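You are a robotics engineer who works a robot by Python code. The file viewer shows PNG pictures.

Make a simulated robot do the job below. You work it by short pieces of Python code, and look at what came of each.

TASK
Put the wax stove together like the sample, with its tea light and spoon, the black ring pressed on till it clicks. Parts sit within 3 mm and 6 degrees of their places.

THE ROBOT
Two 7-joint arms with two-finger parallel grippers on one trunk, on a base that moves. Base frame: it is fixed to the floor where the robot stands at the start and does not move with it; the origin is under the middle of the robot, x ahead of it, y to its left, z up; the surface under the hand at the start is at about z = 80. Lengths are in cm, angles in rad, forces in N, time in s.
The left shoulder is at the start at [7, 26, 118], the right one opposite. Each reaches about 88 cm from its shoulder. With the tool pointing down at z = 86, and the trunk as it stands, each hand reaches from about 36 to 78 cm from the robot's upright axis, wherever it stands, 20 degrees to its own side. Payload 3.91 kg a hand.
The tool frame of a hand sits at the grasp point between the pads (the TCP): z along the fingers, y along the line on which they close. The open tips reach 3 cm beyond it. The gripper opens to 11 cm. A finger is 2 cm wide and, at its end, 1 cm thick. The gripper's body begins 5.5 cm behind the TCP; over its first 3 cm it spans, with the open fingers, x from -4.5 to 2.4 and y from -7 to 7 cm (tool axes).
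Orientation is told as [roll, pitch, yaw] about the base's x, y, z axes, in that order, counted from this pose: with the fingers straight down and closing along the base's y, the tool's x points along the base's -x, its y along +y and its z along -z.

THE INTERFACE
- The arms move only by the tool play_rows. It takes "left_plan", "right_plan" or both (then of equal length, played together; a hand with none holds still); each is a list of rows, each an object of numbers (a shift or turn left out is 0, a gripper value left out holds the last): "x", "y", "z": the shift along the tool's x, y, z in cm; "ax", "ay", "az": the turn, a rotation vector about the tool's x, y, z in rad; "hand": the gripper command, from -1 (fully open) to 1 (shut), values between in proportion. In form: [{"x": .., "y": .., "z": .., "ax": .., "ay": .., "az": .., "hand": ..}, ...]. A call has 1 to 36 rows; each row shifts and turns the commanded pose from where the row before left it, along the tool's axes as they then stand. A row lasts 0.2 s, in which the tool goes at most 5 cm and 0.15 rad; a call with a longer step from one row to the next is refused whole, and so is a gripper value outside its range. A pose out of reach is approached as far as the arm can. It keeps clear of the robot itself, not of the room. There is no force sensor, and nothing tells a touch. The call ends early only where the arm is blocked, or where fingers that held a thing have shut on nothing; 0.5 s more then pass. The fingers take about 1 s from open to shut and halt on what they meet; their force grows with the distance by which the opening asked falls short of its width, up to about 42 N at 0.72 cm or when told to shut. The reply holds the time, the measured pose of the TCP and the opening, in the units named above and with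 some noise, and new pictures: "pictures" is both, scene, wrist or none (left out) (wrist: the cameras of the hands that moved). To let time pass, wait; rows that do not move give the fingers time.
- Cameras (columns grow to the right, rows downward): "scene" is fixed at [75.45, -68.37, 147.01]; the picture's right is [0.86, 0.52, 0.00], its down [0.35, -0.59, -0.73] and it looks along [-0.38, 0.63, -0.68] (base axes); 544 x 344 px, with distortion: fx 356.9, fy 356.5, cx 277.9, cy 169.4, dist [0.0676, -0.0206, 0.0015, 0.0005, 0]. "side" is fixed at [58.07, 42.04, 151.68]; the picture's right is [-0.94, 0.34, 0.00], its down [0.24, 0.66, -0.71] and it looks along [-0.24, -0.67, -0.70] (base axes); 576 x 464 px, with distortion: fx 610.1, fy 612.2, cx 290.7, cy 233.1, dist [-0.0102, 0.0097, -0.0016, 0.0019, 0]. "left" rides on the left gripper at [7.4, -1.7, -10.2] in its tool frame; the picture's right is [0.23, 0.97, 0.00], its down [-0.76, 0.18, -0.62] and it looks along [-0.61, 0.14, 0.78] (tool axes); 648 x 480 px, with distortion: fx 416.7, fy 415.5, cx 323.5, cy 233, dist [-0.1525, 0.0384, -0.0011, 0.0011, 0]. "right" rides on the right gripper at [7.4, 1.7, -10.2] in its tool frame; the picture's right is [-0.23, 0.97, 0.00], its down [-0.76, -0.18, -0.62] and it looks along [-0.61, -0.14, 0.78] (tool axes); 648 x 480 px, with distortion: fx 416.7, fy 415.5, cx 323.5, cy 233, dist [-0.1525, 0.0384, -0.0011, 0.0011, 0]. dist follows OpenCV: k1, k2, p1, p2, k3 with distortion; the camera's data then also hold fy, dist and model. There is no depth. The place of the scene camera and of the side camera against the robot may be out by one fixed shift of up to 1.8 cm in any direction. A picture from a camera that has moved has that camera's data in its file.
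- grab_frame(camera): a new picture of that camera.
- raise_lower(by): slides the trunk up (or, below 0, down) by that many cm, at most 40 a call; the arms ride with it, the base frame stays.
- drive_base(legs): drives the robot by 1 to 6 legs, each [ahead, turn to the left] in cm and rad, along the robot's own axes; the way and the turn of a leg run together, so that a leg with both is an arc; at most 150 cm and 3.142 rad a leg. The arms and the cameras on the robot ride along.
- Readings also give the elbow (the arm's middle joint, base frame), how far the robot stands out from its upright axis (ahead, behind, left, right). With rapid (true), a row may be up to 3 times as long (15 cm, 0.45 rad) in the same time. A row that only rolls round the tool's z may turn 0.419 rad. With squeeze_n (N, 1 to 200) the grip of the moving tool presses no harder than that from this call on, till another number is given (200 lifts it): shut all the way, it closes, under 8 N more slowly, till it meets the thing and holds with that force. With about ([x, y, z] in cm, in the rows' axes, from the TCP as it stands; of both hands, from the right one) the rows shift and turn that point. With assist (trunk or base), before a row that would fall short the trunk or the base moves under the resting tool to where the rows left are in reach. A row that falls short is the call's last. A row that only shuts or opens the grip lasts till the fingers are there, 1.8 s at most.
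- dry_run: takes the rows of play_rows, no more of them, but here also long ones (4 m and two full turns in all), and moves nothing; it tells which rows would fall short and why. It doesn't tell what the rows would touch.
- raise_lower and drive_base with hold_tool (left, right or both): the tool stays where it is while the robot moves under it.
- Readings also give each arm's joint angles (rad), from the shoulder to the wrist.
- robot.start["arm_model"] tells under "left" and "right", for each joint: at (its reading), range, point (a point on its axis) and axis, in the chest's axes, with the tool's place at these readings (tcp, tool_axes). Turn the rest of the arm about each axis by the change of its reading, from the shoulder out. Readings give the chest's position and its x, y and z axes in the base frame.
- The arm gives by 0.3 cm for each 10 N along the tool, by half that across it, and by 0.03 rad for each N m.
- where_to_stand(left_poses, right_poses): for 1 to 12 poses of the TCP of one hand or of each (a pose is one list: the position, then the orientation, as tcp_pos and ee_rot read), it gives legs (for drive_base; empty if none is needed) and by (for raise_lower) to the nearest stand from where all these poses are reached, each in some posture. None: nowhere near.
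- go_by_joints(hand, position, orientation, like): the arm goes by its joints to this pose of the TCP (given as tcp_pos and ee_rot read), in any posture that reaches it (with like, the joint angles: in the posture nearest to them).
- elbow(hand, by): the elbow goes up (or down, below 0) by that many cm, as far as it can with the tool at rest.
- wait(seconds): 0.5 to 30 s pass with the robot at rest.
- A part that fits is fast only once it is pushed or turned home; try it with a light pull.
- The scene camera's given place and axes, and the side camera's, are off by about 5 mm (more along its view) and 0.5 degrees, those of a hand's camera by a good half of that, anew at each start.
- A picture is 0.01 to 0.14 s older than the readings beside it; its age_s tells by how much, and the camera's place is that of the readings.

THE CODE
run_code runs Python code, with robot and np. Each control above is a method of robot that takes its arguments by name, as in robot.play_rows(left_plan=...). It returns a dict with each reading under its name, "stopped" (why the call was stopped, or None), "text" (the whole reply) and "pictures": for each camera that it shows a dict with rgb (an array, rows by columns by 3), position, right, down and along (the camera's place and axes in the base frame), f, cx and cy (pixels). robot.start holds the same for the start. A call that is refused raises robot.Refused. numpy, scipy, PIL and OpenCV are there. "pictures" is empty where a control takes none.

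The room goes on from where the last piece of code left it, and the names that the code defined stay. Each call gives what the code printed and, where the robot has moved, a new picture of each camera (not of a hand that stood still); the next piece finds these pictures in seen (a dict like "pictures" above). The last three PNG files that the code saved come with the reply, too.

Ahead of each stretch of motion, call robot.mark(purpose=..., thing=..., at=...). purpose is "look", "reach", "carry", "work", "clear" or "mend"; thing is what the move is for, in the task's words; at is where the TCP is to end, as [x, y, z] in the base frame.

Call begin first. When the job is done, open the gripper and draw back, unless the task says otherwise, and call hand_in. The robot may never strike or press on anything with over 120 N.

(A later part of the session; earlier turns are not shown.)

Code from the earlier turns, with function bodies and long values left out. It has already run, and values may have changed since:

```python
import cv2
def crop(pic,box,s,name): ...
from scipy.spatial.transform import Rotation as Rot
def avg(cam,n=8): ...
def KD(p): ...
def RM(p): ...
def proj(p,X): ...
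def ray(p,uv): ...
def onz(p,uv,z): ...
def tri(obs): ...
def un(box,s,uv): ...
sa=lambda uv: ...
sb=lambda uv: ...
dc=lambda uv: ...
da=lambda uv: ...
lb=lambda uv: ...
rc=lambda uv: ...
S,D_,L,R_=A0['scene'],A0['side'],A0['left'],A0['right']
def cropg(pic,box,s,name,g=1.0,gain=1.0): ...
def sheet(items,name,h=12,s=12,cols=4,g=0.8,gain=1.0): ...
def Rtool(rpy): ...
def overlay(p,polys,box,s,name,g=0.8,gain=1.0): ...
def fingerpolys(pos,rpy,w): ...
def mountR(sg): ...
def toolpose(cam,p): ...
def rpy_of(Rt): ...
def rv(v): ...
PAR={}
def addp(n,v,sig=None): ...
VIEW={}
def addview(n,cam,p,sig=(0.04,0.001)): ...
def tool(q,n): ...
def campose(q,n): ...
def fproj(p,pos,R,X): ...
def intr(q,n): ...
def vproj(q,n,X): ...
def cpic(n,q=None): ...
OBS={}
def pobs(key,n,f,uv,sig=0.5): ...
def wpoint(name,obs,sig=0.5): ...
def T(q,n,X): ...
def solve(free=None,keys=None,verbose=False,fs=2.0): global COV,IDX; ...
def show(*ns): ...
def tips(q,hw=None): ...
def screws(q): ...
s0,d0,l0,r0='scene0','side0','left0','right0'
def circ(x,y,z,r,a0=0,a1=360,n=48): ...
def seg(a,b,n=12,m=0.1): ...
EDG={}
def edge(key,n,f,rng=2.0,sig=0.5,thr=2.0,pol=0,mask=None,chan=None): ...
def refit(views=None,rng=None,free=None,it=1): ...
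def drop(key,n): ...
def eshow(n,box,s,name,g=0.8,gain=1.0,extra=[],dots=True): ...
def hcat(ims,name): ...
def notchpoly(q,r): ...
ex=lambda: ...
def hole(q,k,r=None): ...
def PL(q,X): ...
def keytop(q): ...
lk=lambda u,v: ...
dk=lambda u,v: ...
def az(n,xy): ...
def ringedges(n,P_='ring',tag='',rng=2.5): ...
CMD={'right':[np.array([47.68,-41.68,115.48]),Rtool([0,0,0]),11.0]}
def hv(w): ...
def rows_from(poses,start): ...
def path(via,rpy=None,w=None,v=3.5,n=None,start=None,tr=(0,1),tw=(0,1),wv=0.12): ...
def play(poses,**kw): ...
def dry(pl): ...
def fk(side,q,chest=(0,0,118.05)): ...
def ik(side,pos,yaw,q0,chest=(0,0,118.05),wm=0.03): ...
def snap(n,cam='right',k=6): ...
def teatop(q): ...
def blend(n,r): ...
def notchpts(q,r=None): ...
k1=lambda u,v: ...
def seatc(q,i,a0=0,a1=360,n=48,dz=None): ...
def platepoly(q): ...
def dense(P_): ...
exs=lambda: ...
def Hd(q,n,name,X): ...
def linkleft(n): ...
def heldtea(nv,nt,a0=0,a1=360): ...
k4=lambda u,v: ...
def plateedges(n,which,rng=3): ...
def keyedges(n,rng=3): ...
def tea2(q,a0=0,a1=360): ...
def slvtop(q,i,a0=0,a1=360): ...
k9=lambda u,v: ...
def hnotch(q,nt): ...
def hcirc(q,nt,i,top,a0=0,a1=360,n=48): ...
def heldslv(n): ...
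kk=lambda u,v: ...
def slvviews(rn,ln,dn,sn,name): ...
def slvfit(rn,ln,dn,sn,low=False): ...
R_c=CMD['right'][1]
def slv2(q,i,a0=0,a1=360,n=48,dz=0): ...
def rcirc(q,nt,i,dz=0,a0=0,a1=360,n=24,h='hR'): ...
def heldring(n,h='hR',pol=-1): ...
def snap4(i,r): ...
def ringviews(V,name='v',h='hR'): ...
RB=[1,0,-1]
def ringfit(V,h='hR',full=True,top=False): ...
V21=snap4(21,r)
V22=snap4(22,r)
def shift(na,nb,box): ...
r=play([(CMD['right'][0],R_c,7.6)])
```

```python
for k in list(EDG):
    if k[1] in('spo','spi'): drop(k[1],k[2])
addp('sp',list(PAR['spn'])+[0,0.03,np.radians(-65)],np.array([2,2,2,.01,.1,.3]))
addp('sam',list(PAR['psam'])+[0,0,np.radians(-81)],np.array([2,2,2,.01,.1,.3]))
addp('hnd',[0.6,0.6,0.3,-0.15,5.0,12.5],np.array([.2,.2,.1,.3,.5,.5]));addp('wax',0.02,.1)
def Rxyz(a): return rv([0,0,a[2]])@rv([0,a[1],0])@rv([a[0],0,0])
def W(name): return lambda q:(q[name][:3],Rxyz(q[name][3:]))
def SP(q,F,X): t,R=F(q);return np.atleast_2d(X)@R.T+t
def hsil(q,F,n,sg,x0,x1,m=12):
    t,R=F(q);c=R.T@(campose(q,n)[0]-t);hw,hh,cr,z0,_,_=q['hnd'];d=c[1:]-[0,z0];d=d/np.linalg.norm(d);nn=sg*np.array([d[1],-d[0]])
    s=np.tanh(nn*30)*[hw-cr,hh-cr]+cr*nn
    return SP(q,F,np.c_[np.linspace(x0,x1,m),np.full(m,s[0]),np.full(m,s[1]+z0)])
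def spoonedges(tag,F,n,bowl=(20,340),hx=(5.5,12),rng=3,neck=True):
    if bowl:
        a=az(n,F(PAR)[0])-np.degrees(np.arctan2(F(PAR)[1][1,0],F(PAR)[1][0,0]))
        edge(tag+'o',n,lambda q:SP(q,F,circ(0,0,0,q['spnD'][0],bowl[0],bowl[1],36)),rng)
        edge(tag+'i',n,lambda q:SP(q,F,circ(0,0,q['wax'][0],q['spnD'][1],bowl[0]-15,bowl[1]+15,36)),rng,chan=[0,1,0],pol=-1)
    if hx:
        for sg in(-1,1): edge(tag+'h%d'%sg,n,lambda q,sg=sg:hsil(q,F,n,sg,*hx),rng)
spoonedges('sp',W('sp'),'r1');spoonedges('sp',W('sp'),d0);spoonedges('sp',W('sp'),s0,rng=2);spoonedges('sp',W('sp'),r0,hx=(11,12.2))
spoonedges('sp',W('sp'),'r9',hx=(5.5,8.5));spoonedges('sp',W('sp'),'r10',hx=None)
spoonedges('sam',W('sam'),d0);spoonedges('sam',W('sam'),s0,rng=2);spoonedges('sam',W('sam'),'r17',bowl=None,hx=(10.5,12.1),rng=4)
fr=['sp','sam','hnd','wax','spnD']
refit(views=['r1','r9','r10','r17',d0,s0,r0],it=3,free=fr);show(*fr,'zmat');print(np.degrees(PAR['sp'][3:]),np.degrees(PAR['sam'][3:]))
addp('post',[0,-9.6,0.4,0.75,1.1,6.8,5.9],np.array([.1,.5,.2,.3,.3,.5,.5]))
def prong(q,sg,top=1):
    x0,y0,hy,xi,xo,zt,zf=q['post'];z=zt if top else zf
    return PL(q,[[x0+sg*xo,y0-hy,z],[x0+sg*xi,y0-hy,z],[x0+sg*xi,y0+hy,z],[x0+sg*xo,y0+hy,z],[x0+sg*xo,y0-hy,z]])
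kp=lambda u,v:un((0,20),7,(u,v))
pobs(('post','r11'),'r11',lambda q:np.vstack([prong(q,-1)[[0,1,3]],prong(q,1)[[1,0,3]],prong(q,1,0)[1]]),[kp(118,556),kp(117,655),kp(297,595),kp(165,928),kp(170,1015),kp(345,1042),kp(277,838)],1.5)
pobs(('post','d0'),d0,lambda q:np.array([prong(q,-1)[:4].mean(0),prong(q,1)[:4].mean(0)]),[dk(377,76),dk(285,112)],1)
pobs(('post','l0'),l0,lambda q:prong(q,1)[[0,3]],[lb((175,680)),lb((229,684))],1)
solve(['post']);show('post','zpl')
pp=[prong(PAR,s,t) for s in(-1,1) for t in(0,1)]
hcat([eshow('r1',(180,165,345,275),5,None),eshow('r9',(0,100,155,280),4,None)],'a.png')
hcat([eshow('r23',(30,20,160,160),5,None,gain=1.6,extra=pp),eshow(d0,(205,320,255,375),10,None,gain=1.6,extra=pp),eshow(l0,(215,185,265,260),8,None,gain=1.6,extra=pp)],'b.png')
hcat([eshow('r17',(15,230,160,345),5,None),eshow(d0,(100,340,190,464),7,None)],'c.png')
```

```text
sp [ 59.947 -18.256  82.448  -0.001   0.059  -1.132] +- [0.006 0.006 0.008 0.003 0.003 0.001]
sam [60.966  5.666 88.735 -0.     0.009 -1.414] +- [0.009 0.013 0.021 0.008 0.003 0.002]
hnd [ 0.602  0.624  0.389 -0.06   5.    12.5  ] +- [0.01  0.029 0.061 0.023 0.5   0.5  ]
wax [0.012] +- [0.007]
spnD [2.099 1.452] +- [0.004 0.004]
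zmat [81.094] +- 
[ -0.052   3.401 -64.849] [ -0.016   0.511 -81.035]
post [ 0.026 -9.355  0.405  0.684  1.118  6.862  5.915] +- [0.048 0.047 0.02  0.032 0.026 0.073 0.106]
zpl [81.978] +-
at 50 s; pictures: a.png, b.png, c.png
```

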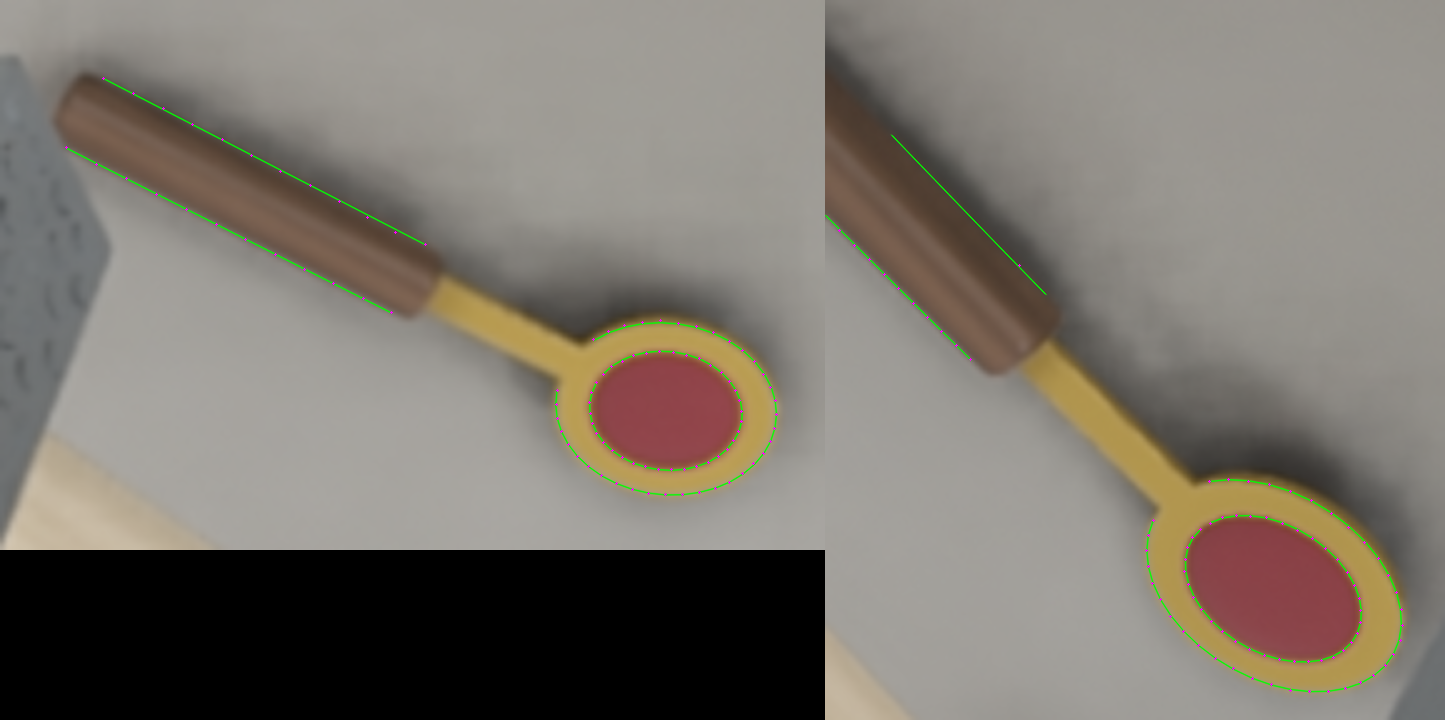

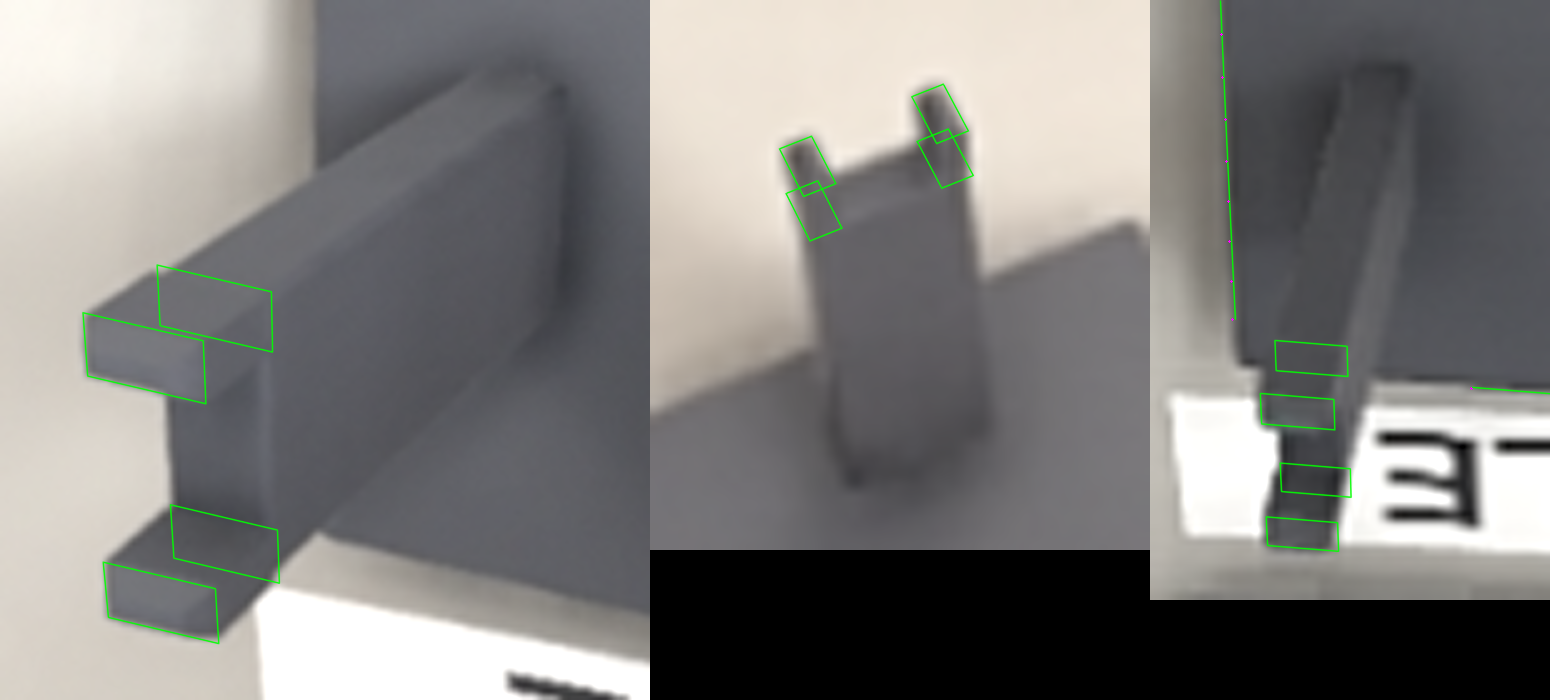

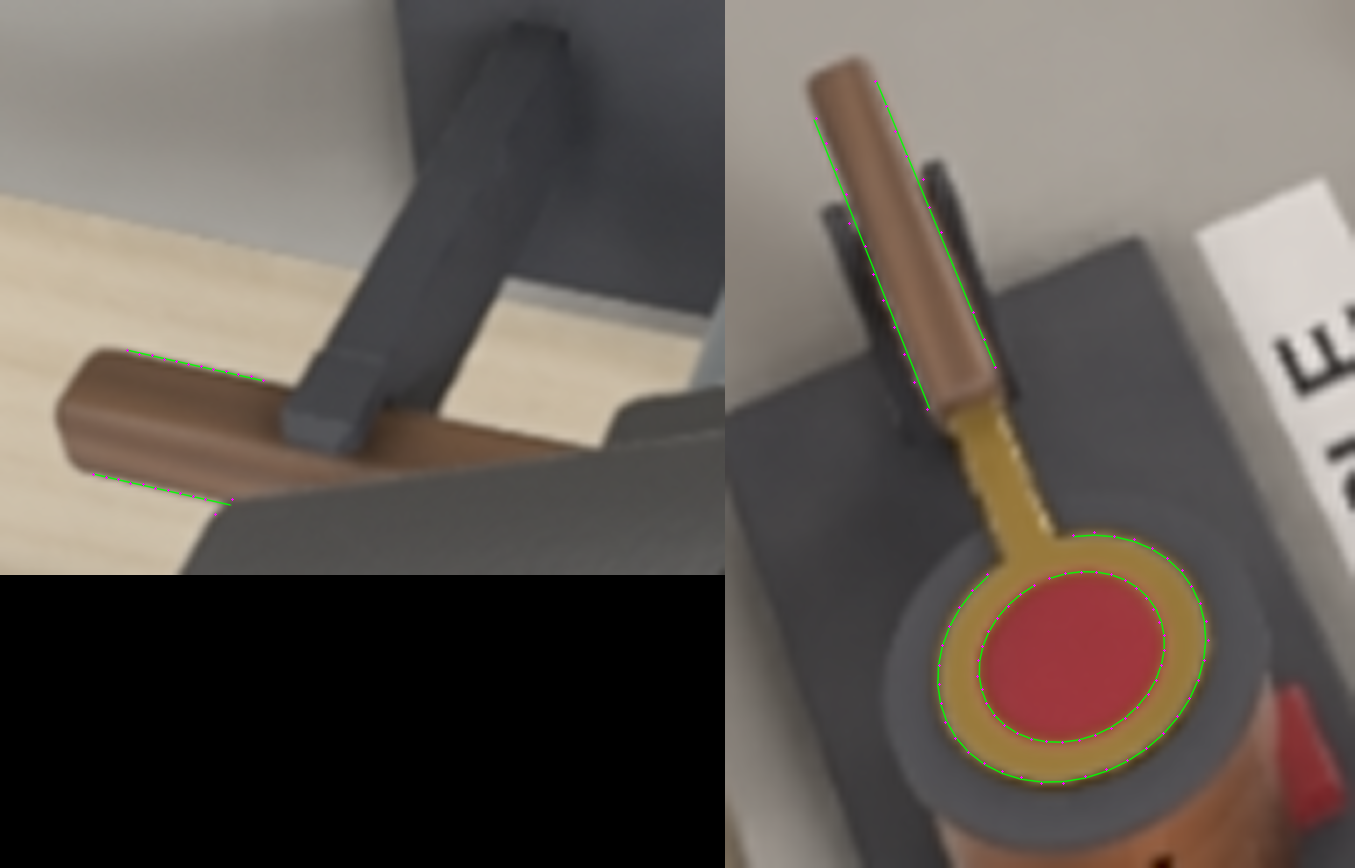

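```python
GR=np.array([6.4,0,2.47]);FS=np.diag([1.,-1,-1])
Rs=Rxyz([0,PAR['sp'][4],PAR['sp'][5]]);pg=PAR['sp'][:3]+Rs@GR;Rg=Rs@FS;print(pg,rpy_of(Rg))
ph=pg+Rs[:,2]*2.0
robot.mark(purpose="reach",thing="spoon",at=pg.round(2).tolist())
ps=path([(48.11,4.87,96),(55,-10,96),(ph[0],ph[1],94),ph],rpy=Rg,w=3.2,v=4.0,tr=(.12,.97),tw=(.25,.8),wv=.14)
print(np.array([p for p,_,_ in ps]))
print(robot.dry_run(right_plan=rows_from(ps,CMD['right']))['text'])
r=play(ps)
V24=snap4(24,r)
addp('ring2',[48.1,4.87,88.46,0,0],np.array([1,1,1,.05,.05]))
def ring2(q,i,dz,a0=0,a1=360,n=24): h=q['ring2'];return circ(0,0,-dz*q['ringT'][0],q['ringD'][i],a0,a1,n)@rv([h[3],h[4],0]).T+h[:3]
r2_=lambda *a:(lambda q:ring2(q,*a))
n='r23'
edge('r2a',n,r2_(1,0,130,170,10),4,chan=RB,pol=1);edge('r2b',n,r2_(1,0,260,290,10),4,chan=RB,pol=1);edge('r2c',n,r2_(1,1,-30,80),4,chan=[1,0,0],pol=1);edge('r2d',n,r2_(1,0,-20,70,16),3,pol=-1,thr=1);edge('r2e',n,r2_(0,0,47,130,20),4,pol=-1)
plateedges(n,{2:(.5,.95),1:(.1,.45)},4);keyedges(n,4);edge('tea2',n,lambda q:tea2(q,5,55)[::2],4,pol=1)
n='l24';edge('r2a',n,r2_(1,0,120,260),2.5,chan=[1,0,0],pol=1,sig=.7);edge('r2c',n,r2_(1,1,-40,60),2.5,chan=[1,0,0],pol=1,sig=.7);edge('r2e',n,r2_(0,0,50,100,10),2.5,pol=-1);edge('r2f',n,r2_(0,0,-80,-30,10),2.5,pol=-1)
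n='d24';edge('r2c',n,r2_(1,1,200,320),2.5,chan=RB,pol=1,sig=.7);edge('r2e',n,r2_(0,1,20,130),2.5,chan=RB,pol=-1,sig=.7);edge('r2f',n,r2_(0,0,170,205,8),2.5,pol=-1);edge('r2a',n,r2_(1,0,50,100,8),2.5,pol=-1)
n='s24';edge('r2e',n,r2_(0,0,30,195),2,pol=-1)
spoonedges('sp',W('sp'),'r24',bowl=None,hx=(5.4,11.2),rng=4)
edge('spo','r24',lambda q:SP(q,W('sp'),circ(0,0,0,q['spnD'][0],25,110,14)),3)
edge('spi','r24',lambda q:SP(q,W('sp'),circ(0,0,0,q['spnD'][1],-40,110,20)),3,chan=[0,1,0],pol=-1)
refit(views=list(V24)+['r23'],it=2,free=['ring2','d_r23','d_r24','d_l24']);refit(views=list(V24)+['r23'],it=1,free=['ring2','d_r23','d_r24','d_l24','sp','hnd'])
show('ring2','slv2','sp','hnd','d_r24')
t,Rt=tool(PAR,'r24');print('grip pt in tool',Rt.T@(SP(PAR,W('sp'),GR)[0]-t),Rot.from_matrix(Rt.T@Rxyz(PAR['sp'][3:])@FS).as_rotvec())
hcat([eshow('r24',(230,0,430,310),3,None),eshow('l24',(295,170,385,300),6,None,gain=1.4),eshow('d24',(220,365,300,450),6,None,gain=1.4)],'a.png')
```

```text
[ 62.724 -24.172  84.534] [ 0.    -0.059  2.01 ]
[[ 48.114   4.861  91.061]
 [ 48.177   4.725  92.077]
 [ 48.458   4.119  93.534]
 [ 49.127   2.674  94.895]
 [ 50.13    0.51   95.709]
 [ 51.327  -2.072  95.994]
 [ 52.647  -4.891  95.975]
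 [ 54.075  -7.843  95.872]
 [ 55.576 -10.847  95.683]
 [ 57.115 -13.825  95.409]
 [ 58.65  -16.703  95.06 ]
 [ 60.109 -19.383  94.465]
 [ 61.336 -21.637  93.224]
 [ 62.171 -23.17   91.414]
 [ 62.588 -23.936  89.497]
 [ 62.738 -24.212  87.918]
 [ 62.772 -24.275  86.892]
 [ 62.775 -24.279  86.531]]
every row is in reach
stopped None | t 53.9 cmd [ 62.775 -24.279  86.531] [ 0.    -0.059  2.01 ] | read [62.74, -24.42, 86.46] [0.0, -0.059, 2.007] w 3.33 
  q [1.737, 0.337, -2.208, 1.218, -1.037, 0.391, 0.496] left [31.73, -0.06, 106.68] chest [-0.03, 0.03, 118.21]
r24 tool from cam [ 62.805 -24.306  86.628] [ 0.    -0.061  2.005]
r24 blend [ 62.764 -24.392  86.523] [-0.    -0.059  2.006] fk [ 62.747 -24.477  86.482] [-0.001 -0.057  2.004]
l24 tool from cam [ 31.861  -0.215 106.809] [ 0.001 -0.001 -0.001]
l24 pc1 0.986 [-0.047  0.269]
l24 pc4 0.998 [-0.221  0.013]
l24 m1 0.775 [-0.892 -0.305]
ring2 [48.124  4.874 88.456 -0.008  0.011] +- [0.009 0.007 0.013 0.004 0.005]
slv2 [48.097  4.845 88.055] +- 
sp [ 59.946 -18.257  82.449  -0.001   0.06   -1.131] +- [0.005 0.006 0.007 0.002 0.002 0.001]
hnd [ 0.553  0.618  0.298 -0.06   5.    12.5  ] +- [0.006 0.029 0.059 0.007 0.5   0.5  ]
d_r24 [-0.042 -0.032  0.031 -0.     0.    -0.001] +- [0.011 0.026 0.028 0.001 0.001 0.001]
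grip pt in tool [-0.104 -0.115  2.036] [-0.001 -0.001 -0.006]
at 54 s; pictures: scene, right, side, a.png
```

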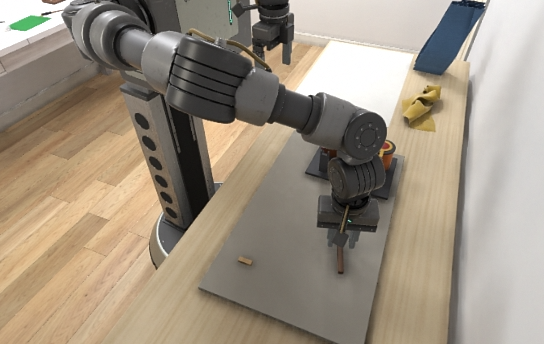

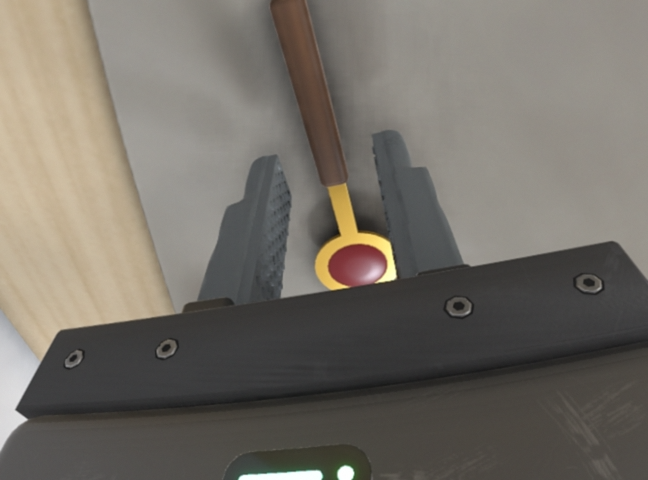

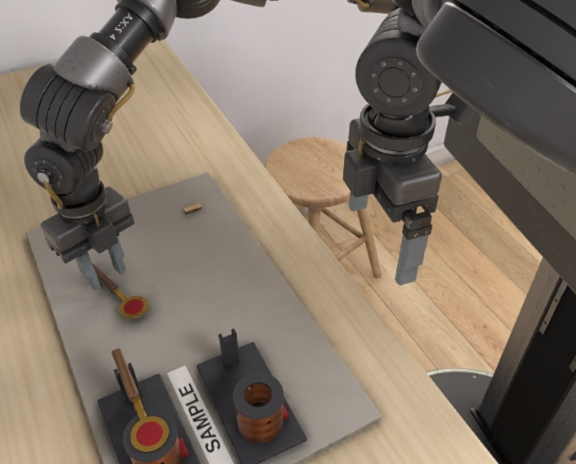

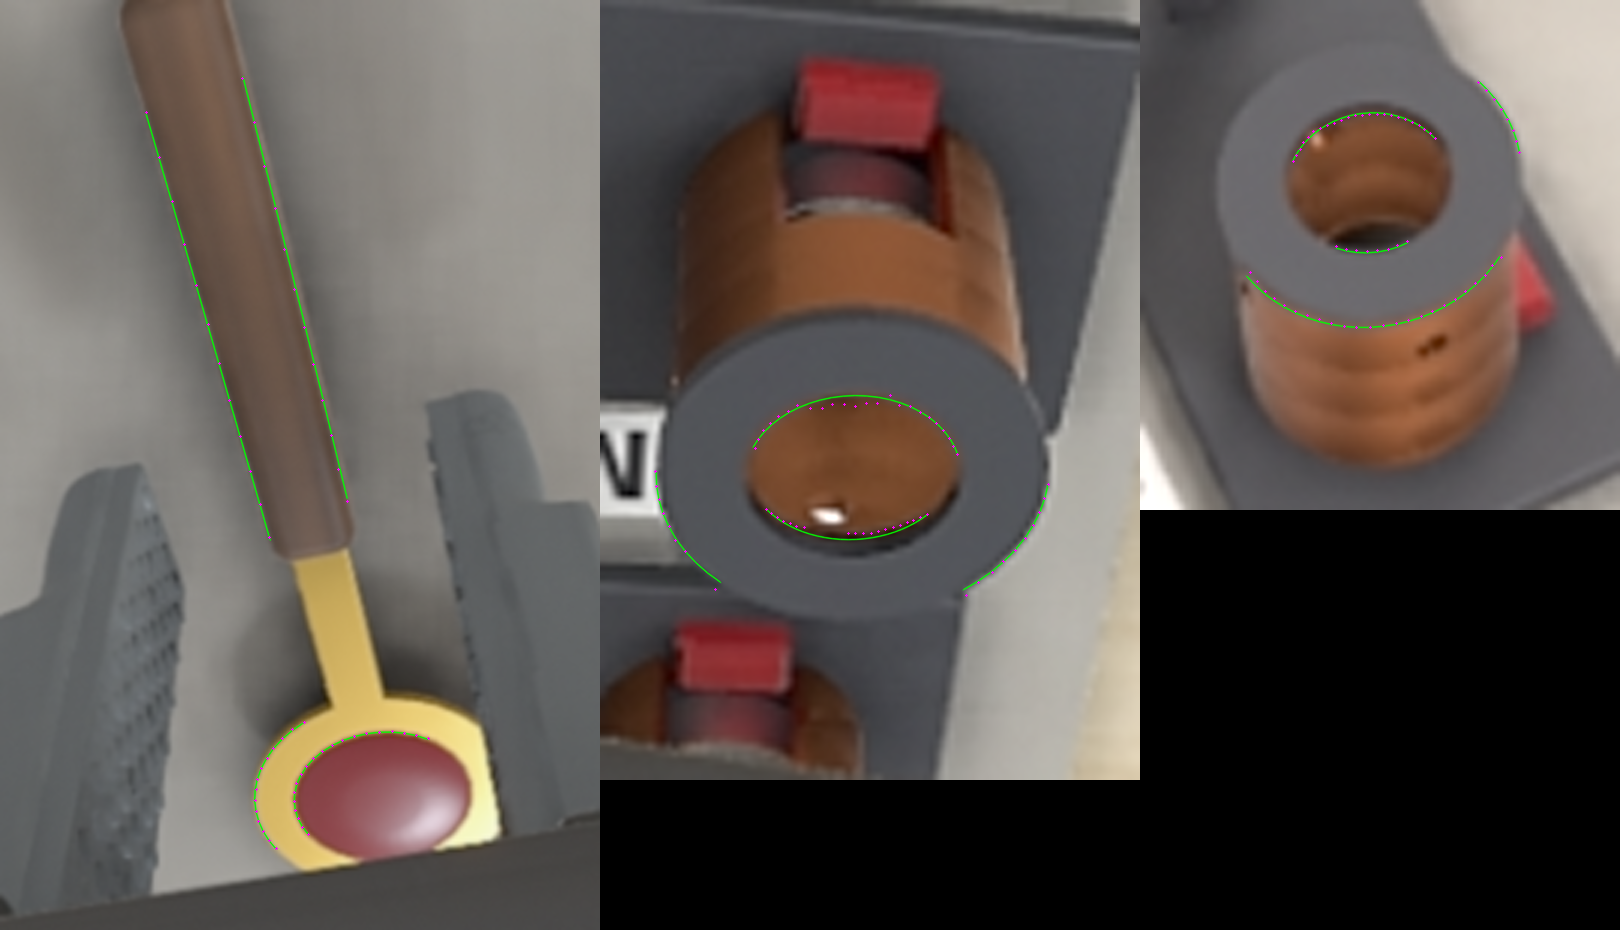

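```python
p_=CMD['right'][0]+CMD['right'][1]@np.array([-.05,-.08,2.02])
ps=path([p_],n=3);ps.append((ps[-1][0],ps[-1][1],0))
r=play(ps,squeeze_n=25)
V25=snap4(25,r)
addp('hP',[-6.4,0,2.47,0,0,0],np.array([.3,.1,.2,.02,.03,.02]))
def HF(nt,h='hP'):
    def F(q):
        t,Rt=tool(q,nt);return t+Rt@q[h][:3],Rt@FS@Rxyz(q[h][3:])
    return F
def sppolys(F,n): return [SP(PAR,F,circ(0,0,0,PAR['spnD'][i])) for i in(0,1)]+[hsil(PAR,F,n,s,5,12.5) for s in(-1,1)]
hcat([eshow('r25',(230,0,430,310),3,None,extra=sppolys(HF('r25'),'r25')),cropg(VIEW['r25']['p'],(230,0,430,310),3,None),eshow('d25',(80,255,155,325),6,None,gain=1.2,extra=sppolys(HF('r25'),'d25'))],'a.png')
```

```text
stopped None | t 56.2 cmd [ 62.775 -24.092  84.517] [ 0.    -0.059  2.01 ] | read [62.87, -24.17, 84.47] [0.0, -0.059, 2.005] w 1.12 
  q [1.696, 0.325, -2.21, 1.19, -1.018, 0.377, 0.489] left [31.72, -0.06, 106.68] chest [-0.03, 0.04, 118.21]
r25 tool from cam [ 62.682 -24.019  84.596] [ 0.    -0.062  2.006]
r25 blend [ 62.772 -24.132  84.507] [ 0.001 -0.06   2.005] fk [ 62.709 -24.242  84.434] [ 0.002 -0.059  2.005]
l25 tool from cam [ 31.862  -0.215 106.819] [ 0.001 -0.001 -0.001]
l25 pc1 0.998 [-0.021  0.135]
l25 pc4 0.983 [-0.493  0.012]
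l25 m1 0.822 [-0.572 -0.34 ]
at 56 s; pictures: scene, right, side, a.png
```

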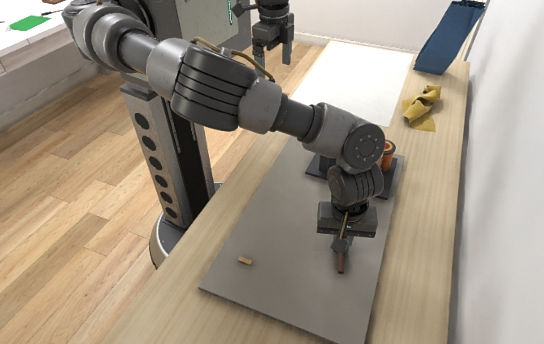

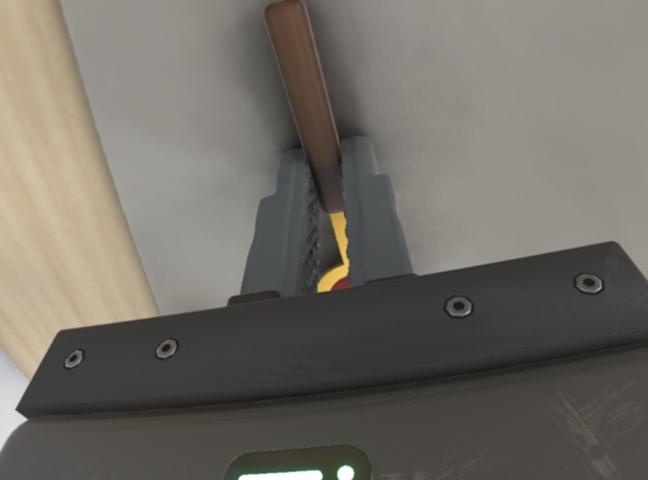

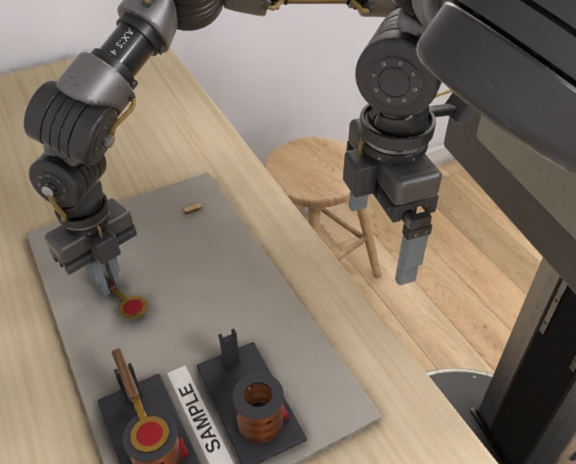

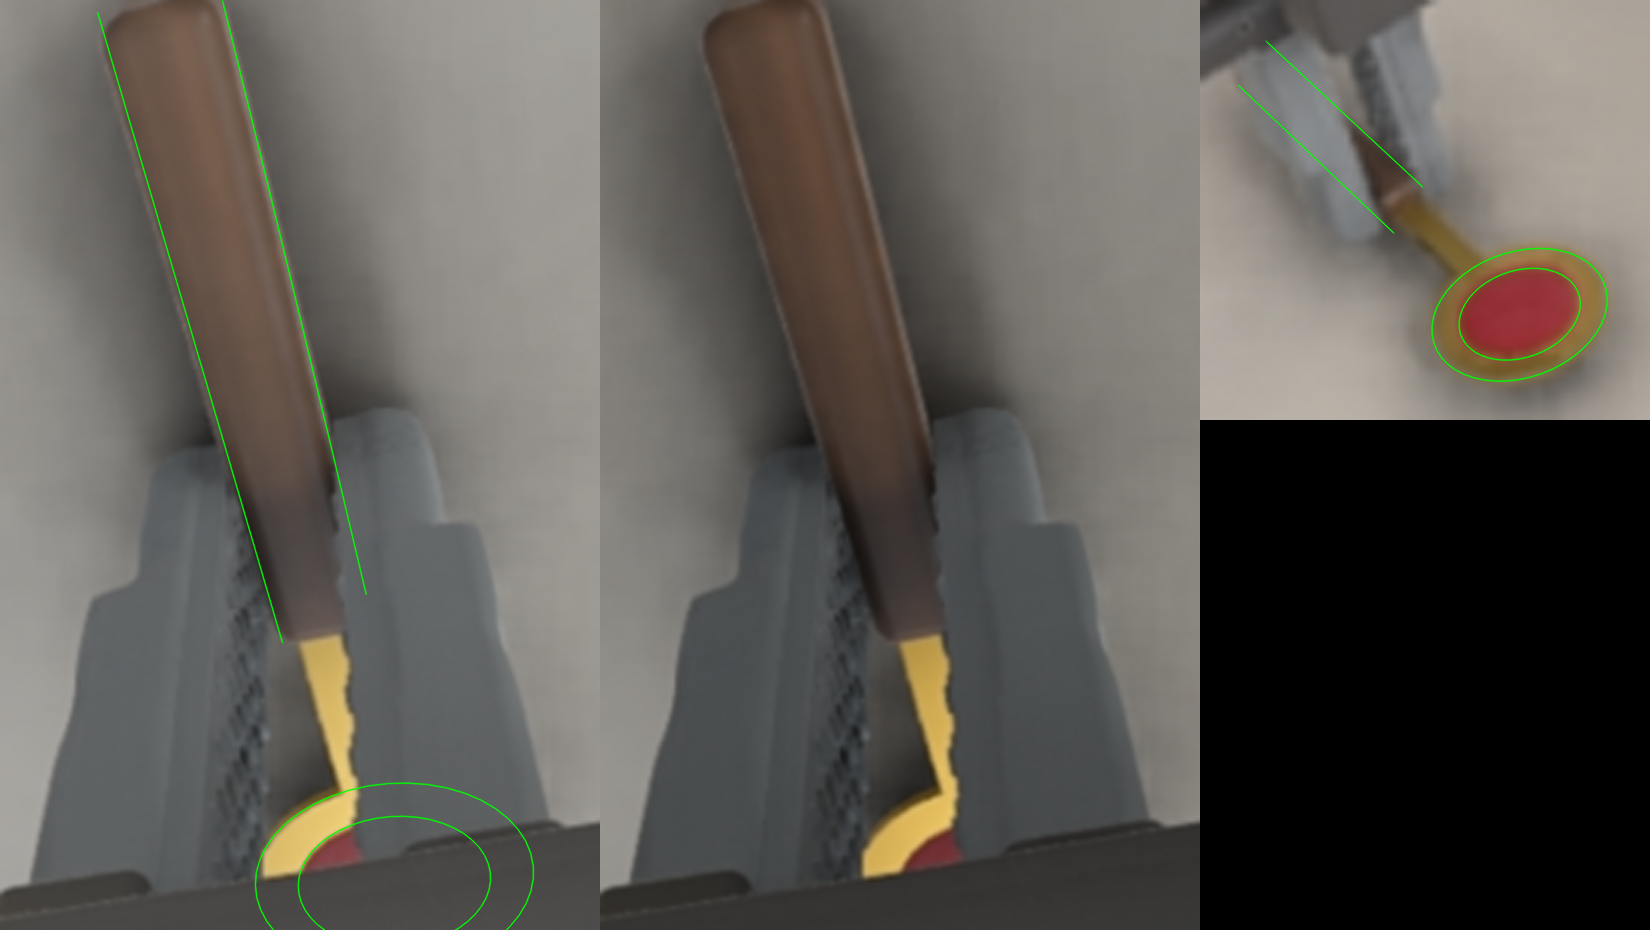

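```python
def heldspoon_r(rn,h='hP'):
    F=HF(rn,h)
    for sg in(-1,1): edge('hph%d'%sg,rn,lambda q,sg=sg:hsil(q,F,rn,sg,8,11.8),4,sig=1)
    edge('hpo',rn,lambda q:SP(q,F,circ(0,0,0,q['spnD'][0],18,62,10)),4,pol=1)
    edge('hpi',rn,lambda q:SP(q,F,circ(0,0,0,q['spnD'][1],22,58,8)),4,chan=[0,1,0],pol=-1)
PAR['hnd'][0]=0.59
heldspoon_r('r25');spoonedges('hp',HF('r25'),'d25',hx=None)
OBS['sponmat']=lambda q:np.r_[(HF('r25')(q)[0]-q['sp'][:3])/[.1,.1,.02],(SP(q,HF('r25'),[12,0,0])-SP(q,W('sp'),[12,0,0]))[0]/[.1,.1,.02]]
refit(views=V25,it=2,free=['hP','d_r25']);show('hP','d_r25')
slot=PL(PAR,[PAR['post'][0],PAR['post'][1],0])[0];c2=PAR['ring2'][:2];ysp=np.arctan2(slot[1]-c2[1],slot[0]-c2[0]);print(slot,np.degrees(ysp))
def tool_for(z,h='hP'):
    Rt=Rxyz([0,0,ysp])@Rxyz(PAR[h][3:]).T@FS;return np.r_[c2,z]-Rt@PAR[h][:3],Rt
pt,Rt=tool_for(90.2);pt=pt-[0,0.06,0];print(pt,rpy_of(Rt))
robot.mark(purpose="carry",thing="spoon",at=tool_for(88.74)[0].round(2).tolist())
p0=CMD['right'][0]
ps=path([(p0[0],p0[1],93),(55.5,-12.5,95.3),(pt[0],pt[1],96),(pt[0],pt[1],93.8),pt],rpy=Rt,v=3.4,tr=(.15,.8))
print(np.array([p for p,_,_ in ps]))
print(robot.dry_run(right_plan=rows_from(ps,CMD['right']))['text'])
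r=play(ps)
V26=snap4(26,r)
def spviews(V,h,name='v'):
    rn,ln,dn,sn=V;F=HF(rn,h);pp=[prong(PAR,s,1) for s in(-1,1)]+[ring2(PAR,0,0,n=48)]
    hcat([eshow(rn,(220,0,440,310),3,None,gain=1.4,extra=sppolys(F,rn)+pp),eshow(ln,(190,180,390,310),5,None,gain=1.3,extra=sppolys(F,ln)+pp)],name+'1.png')
    hcat([eshow(dn,(205,320,300,450),7,None,gain=1.3,extra=sppolys(F,dn)+pp),eshow(sn,(305,115,360,180),14,None,gain=1.1,extra=sppolys(F,sn)+pp)],name+'2.png')
    hcat([cropg(VIEW[rn]['p'],(240,0,380,160),4,None,.8,1.8),cropg(VIEW[ln]['p'],(205,180,385,305),4,None,.8,1.5),cropg(VIEW[dn]['p'],(215,350,300,450),5,None,.8,1.3)],name+'3.png')
spviews(V26,'hP')
```

```text
hP [-6.375  0.014  2.412  0.01   0.002  0.002] +- [0.029 0.018 0.031 0.011 0.002 0.002]
d_r25 [-0.006 -0.03  -0.019 -0.    -0.     0.   ] +- [0.019 0.033 0.031 0.001 0.001 0.001]
[49.243 -4.371 81.978] -83.09873180799435
[48.916 -1.507 92.622] [0.01  0.002 1.689]
[[ 62.773 -24.088  84.915]
 [ 62.743 -24.041  86.036]
 [ 62.614 -23.835  87.763]
 [ 62.248 -23.251  89.914]
 [ 61.441 -21.966  92.102]
 [ 60.102 -19.833  93.672]
 [ 58.447 -17.194  94.362]
 [ 56.723 -14.42   94.835]
 [ 55.007 -11.628  95.22 ]
 [ 53.353  -8.907  95.506]
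 [ 51.816  -6.35   95.687]
 [ 50.441  -4.053  95.726]
 [ 49.287  -2.128  95.475]
 [ 48.916  -1.507  94.143]
 [ 48.916  -1.507  93.02 ]
 [ 48.916  -1.507  92.622]]
every row is in reach
stopped None | t 59.8 cmd [48.916 -1.507 92.622] [0.01  0.002 1.689] | read [48.95, -1.39, 92.68] [0.01, 0.0, 1.689] w 1.12 
  q [1.84, 0.007, -1.939, 1.658, -1.185, 0.246, 1.529] left [31.72, -0.04, 106.69] chest [0.04, -0.03, 118.05]
r26 tool from cam [49.007 -1.412 92.753] [0.009 0.    1.689]
r26 blend [48.955 -1.416 92.714] [0.009 0.    1.689] fk [48.877 -1.481 92.721] [0.009 0.001 1.689]
l26 tool from cam [ 31.853  -0.187 106.82 ] [ 0.001 -0.001 -0.001]
l26 pc1 0.999 [0.008 0.012]
l26 pc4 0.999 [-0.376  0.136]
l26 m1 0.76 [-0.935 -0.401]
at 60 s; pictures: scene, right, side, v1.png, v2.png, v3.png
```

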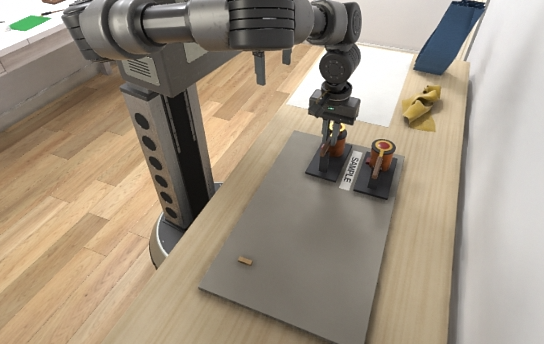

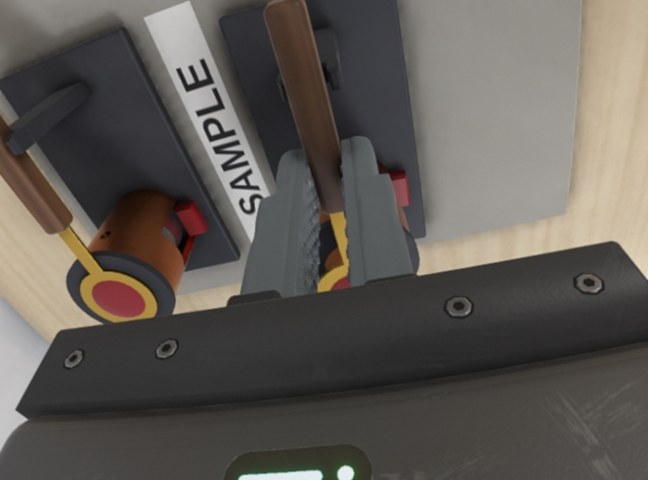

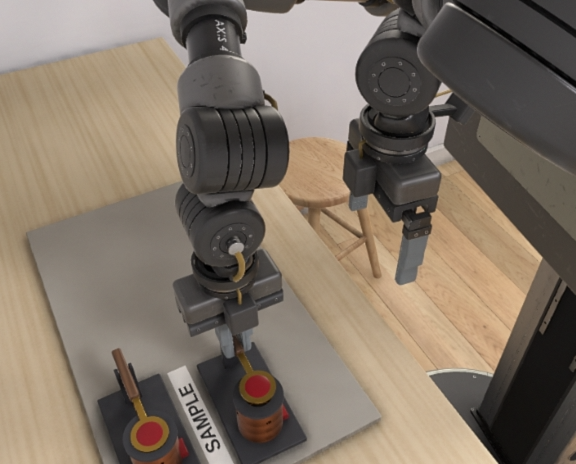

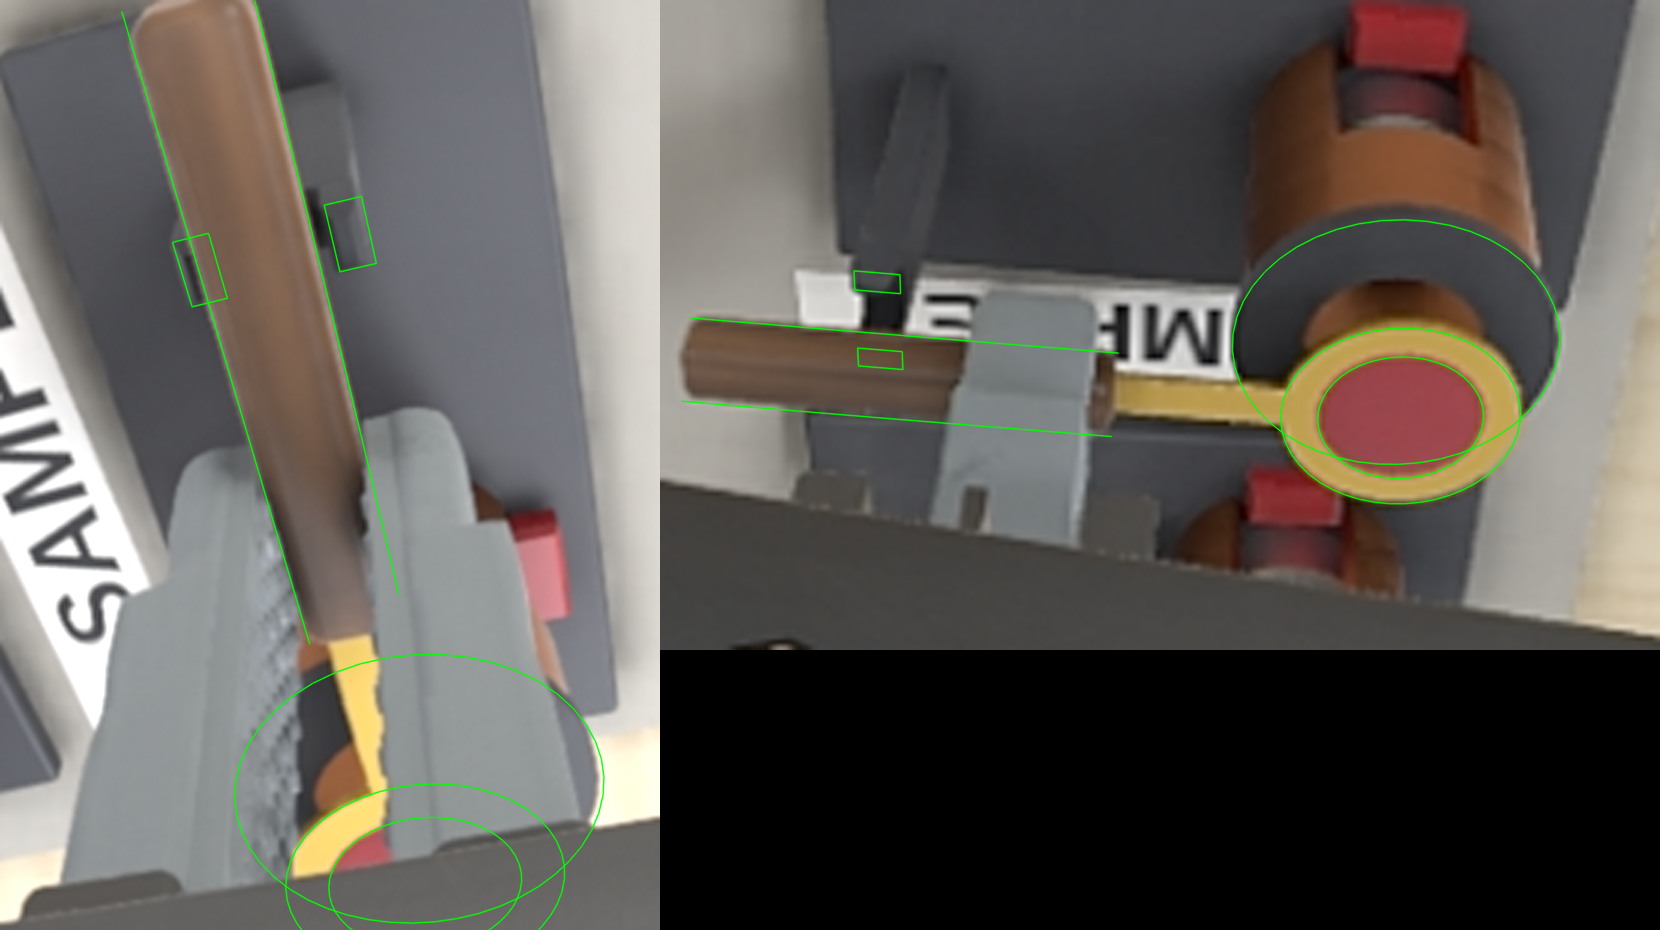

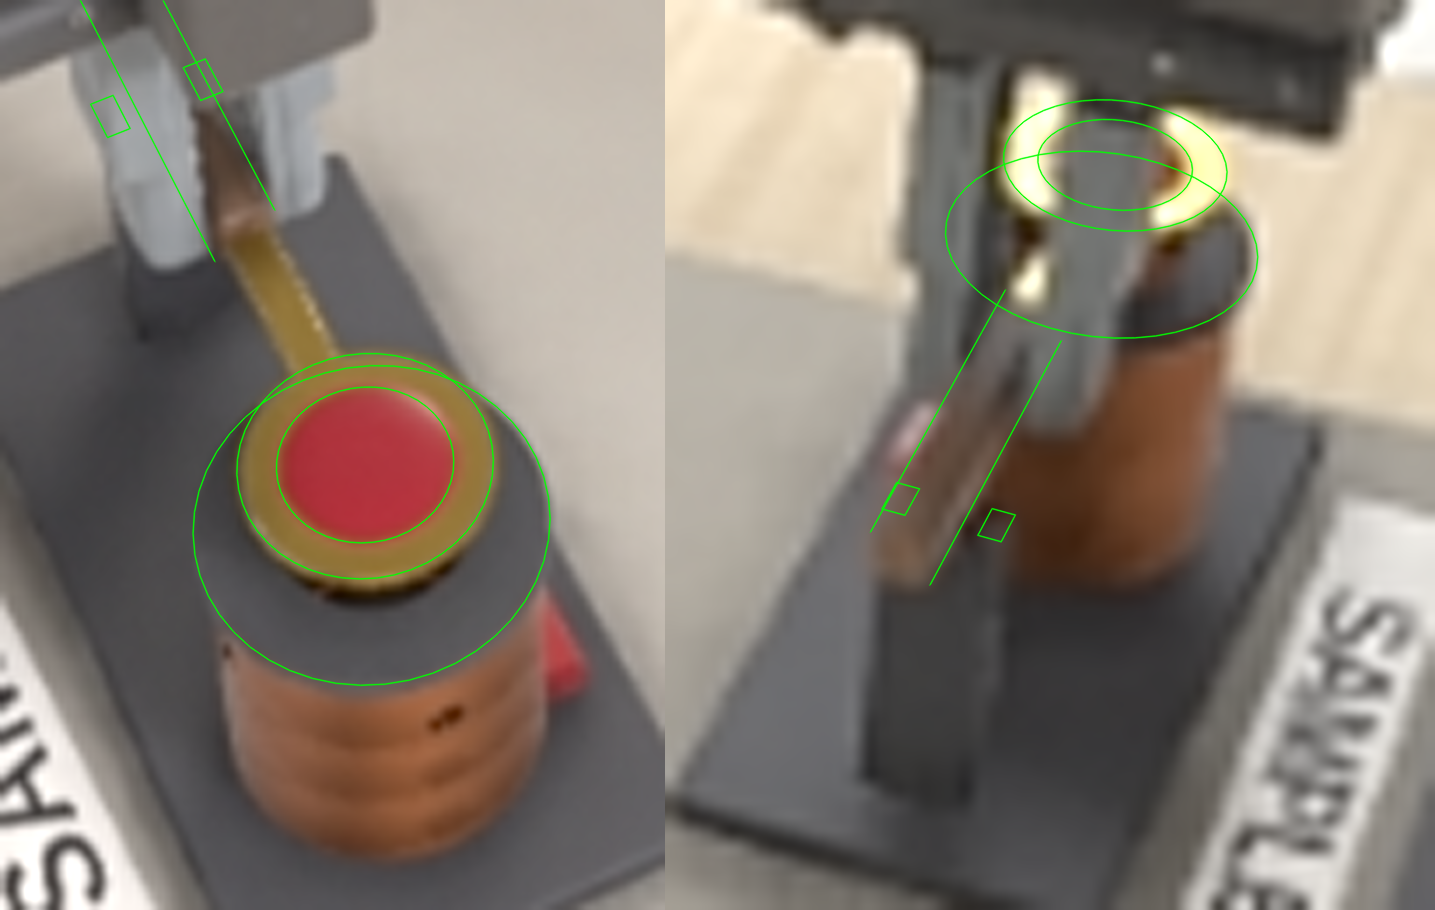

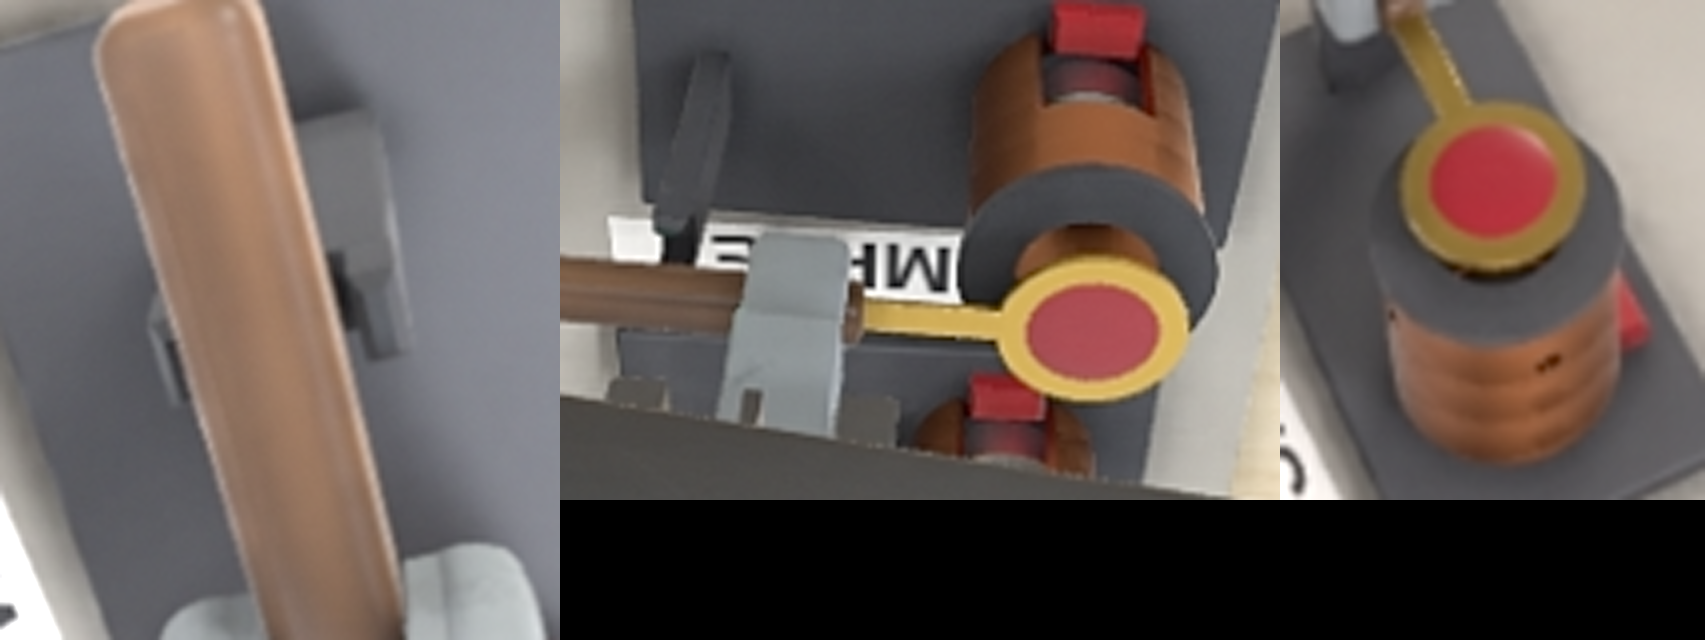

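```python
def spfit(V,h,extra=[]):
    rn,ln,dn,sn=V;F=HF(rn,h)
    heldspoon_r(rn,h)
    plateedges(rn,{3:(.05,.85),1:(.03,.45)},4)
    edge('sami',rn,lambda q:SP(q,W('sam'),circ(0,0,0,q['spnD'][1],-100,100,30)),4,chan=[0,1,0],pol=-1,sig=1.5)
    edge('hpi',ln,lambda q:SP(q,F,circ(0,0,0,q['spnD'][1],0,350,36)),3,chan=[0,1,0],pol=-1)
    edge('hpo',ln,lambda q:SP(q,F,circ(0,0,0,q['spnD'][0],20,180,20)),3,pol=1)
    for sg in(-1,1): edge('hph%d'%sg,ln,lambda q,sg=sg:hsil(q,F,ln,sg,10.8,12.1,8),3)
    edge('hpi',dn,lambda q:SP(q,F,circ(0,0,0,q['spnD'][1],0,350,36)),3,chan=[0,1,0],pol=-1)
    refit(views=V,it=3,free=['d_'+rn,'d_'+ln,h]+extra);show('d_'+rn,h,*extra)
    t,R=F(PAR);b=SP(PAR,F,[[0,0,-.8],[9.35,0,-.3]]);slot=PL(PAR,[PAR['post'][0],PAR['post'][1],0])[0]
    print('spoon',t,np.degrees(Rot.from_matrix(R).as_euler('xyz')),'bowl off',b[0,:2]-PAR['ring2'][:2],'handle off (plate x)',(rv([0,0,PAR['seat'][2]]).T@(b[1]-slot))[0],'tool',tool(PAR,rn)[0])
k26=lambda u,v:un((240,0),4,(u,v))
pobs(('post','r26'),'r26',lambda q:np.vstack([prong(q,-1)[[3,2]],prong(q,1)[[0,3]]]),[k26(412,348),k26(368,360),k26(145,320),k26(169,408)],1)
spfit(V26,'hP',['d_r25','post','hnd','sam']);spviews(V26,'hP')
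```

```text
d_r26 [-0.053  0.009 -0.018  0.001 -0.    -0.001] +- [0.012 0.018 0.019 0.001 0.001 0.001]
hP [-6.375  0.01   2.406  0.003  0.001  0.002] +- [0.017 0.01  0.018 0.007 0.002 0.001]
d_r25 [-0.009 -0.034 -0.029  0.     0.     0.   ] +- [0.016 0.025 0.022 0.001 0.001 0.001]
post [ 0.03  -9.366  0.405  0.694  1.109  6.848  5.896] +- [0.017 0.016 0.014 0.025 0.016 0.031 0.08 ]
hnd [ 0.574  0.61   0.313 -0.063  5.    12.5  ] +- [0.005 0.029 0.058 0.009 0.5   0.5  ]
sam [60.964  5.642 88.692  0.005  0.005 -1.414] +- [0.008 0.011 0.016 0.008 0.002 0.002]
spoon [48.122  4.922 90.292] [ -0.339   0.062 -83.166] bowl off [-0.007  0.048] handle off (plate x) -0.01244423544545151 tool [48.902 -1.407 92.696]
at 60 s; pictures: v1.png, v2.png, v3.png
```

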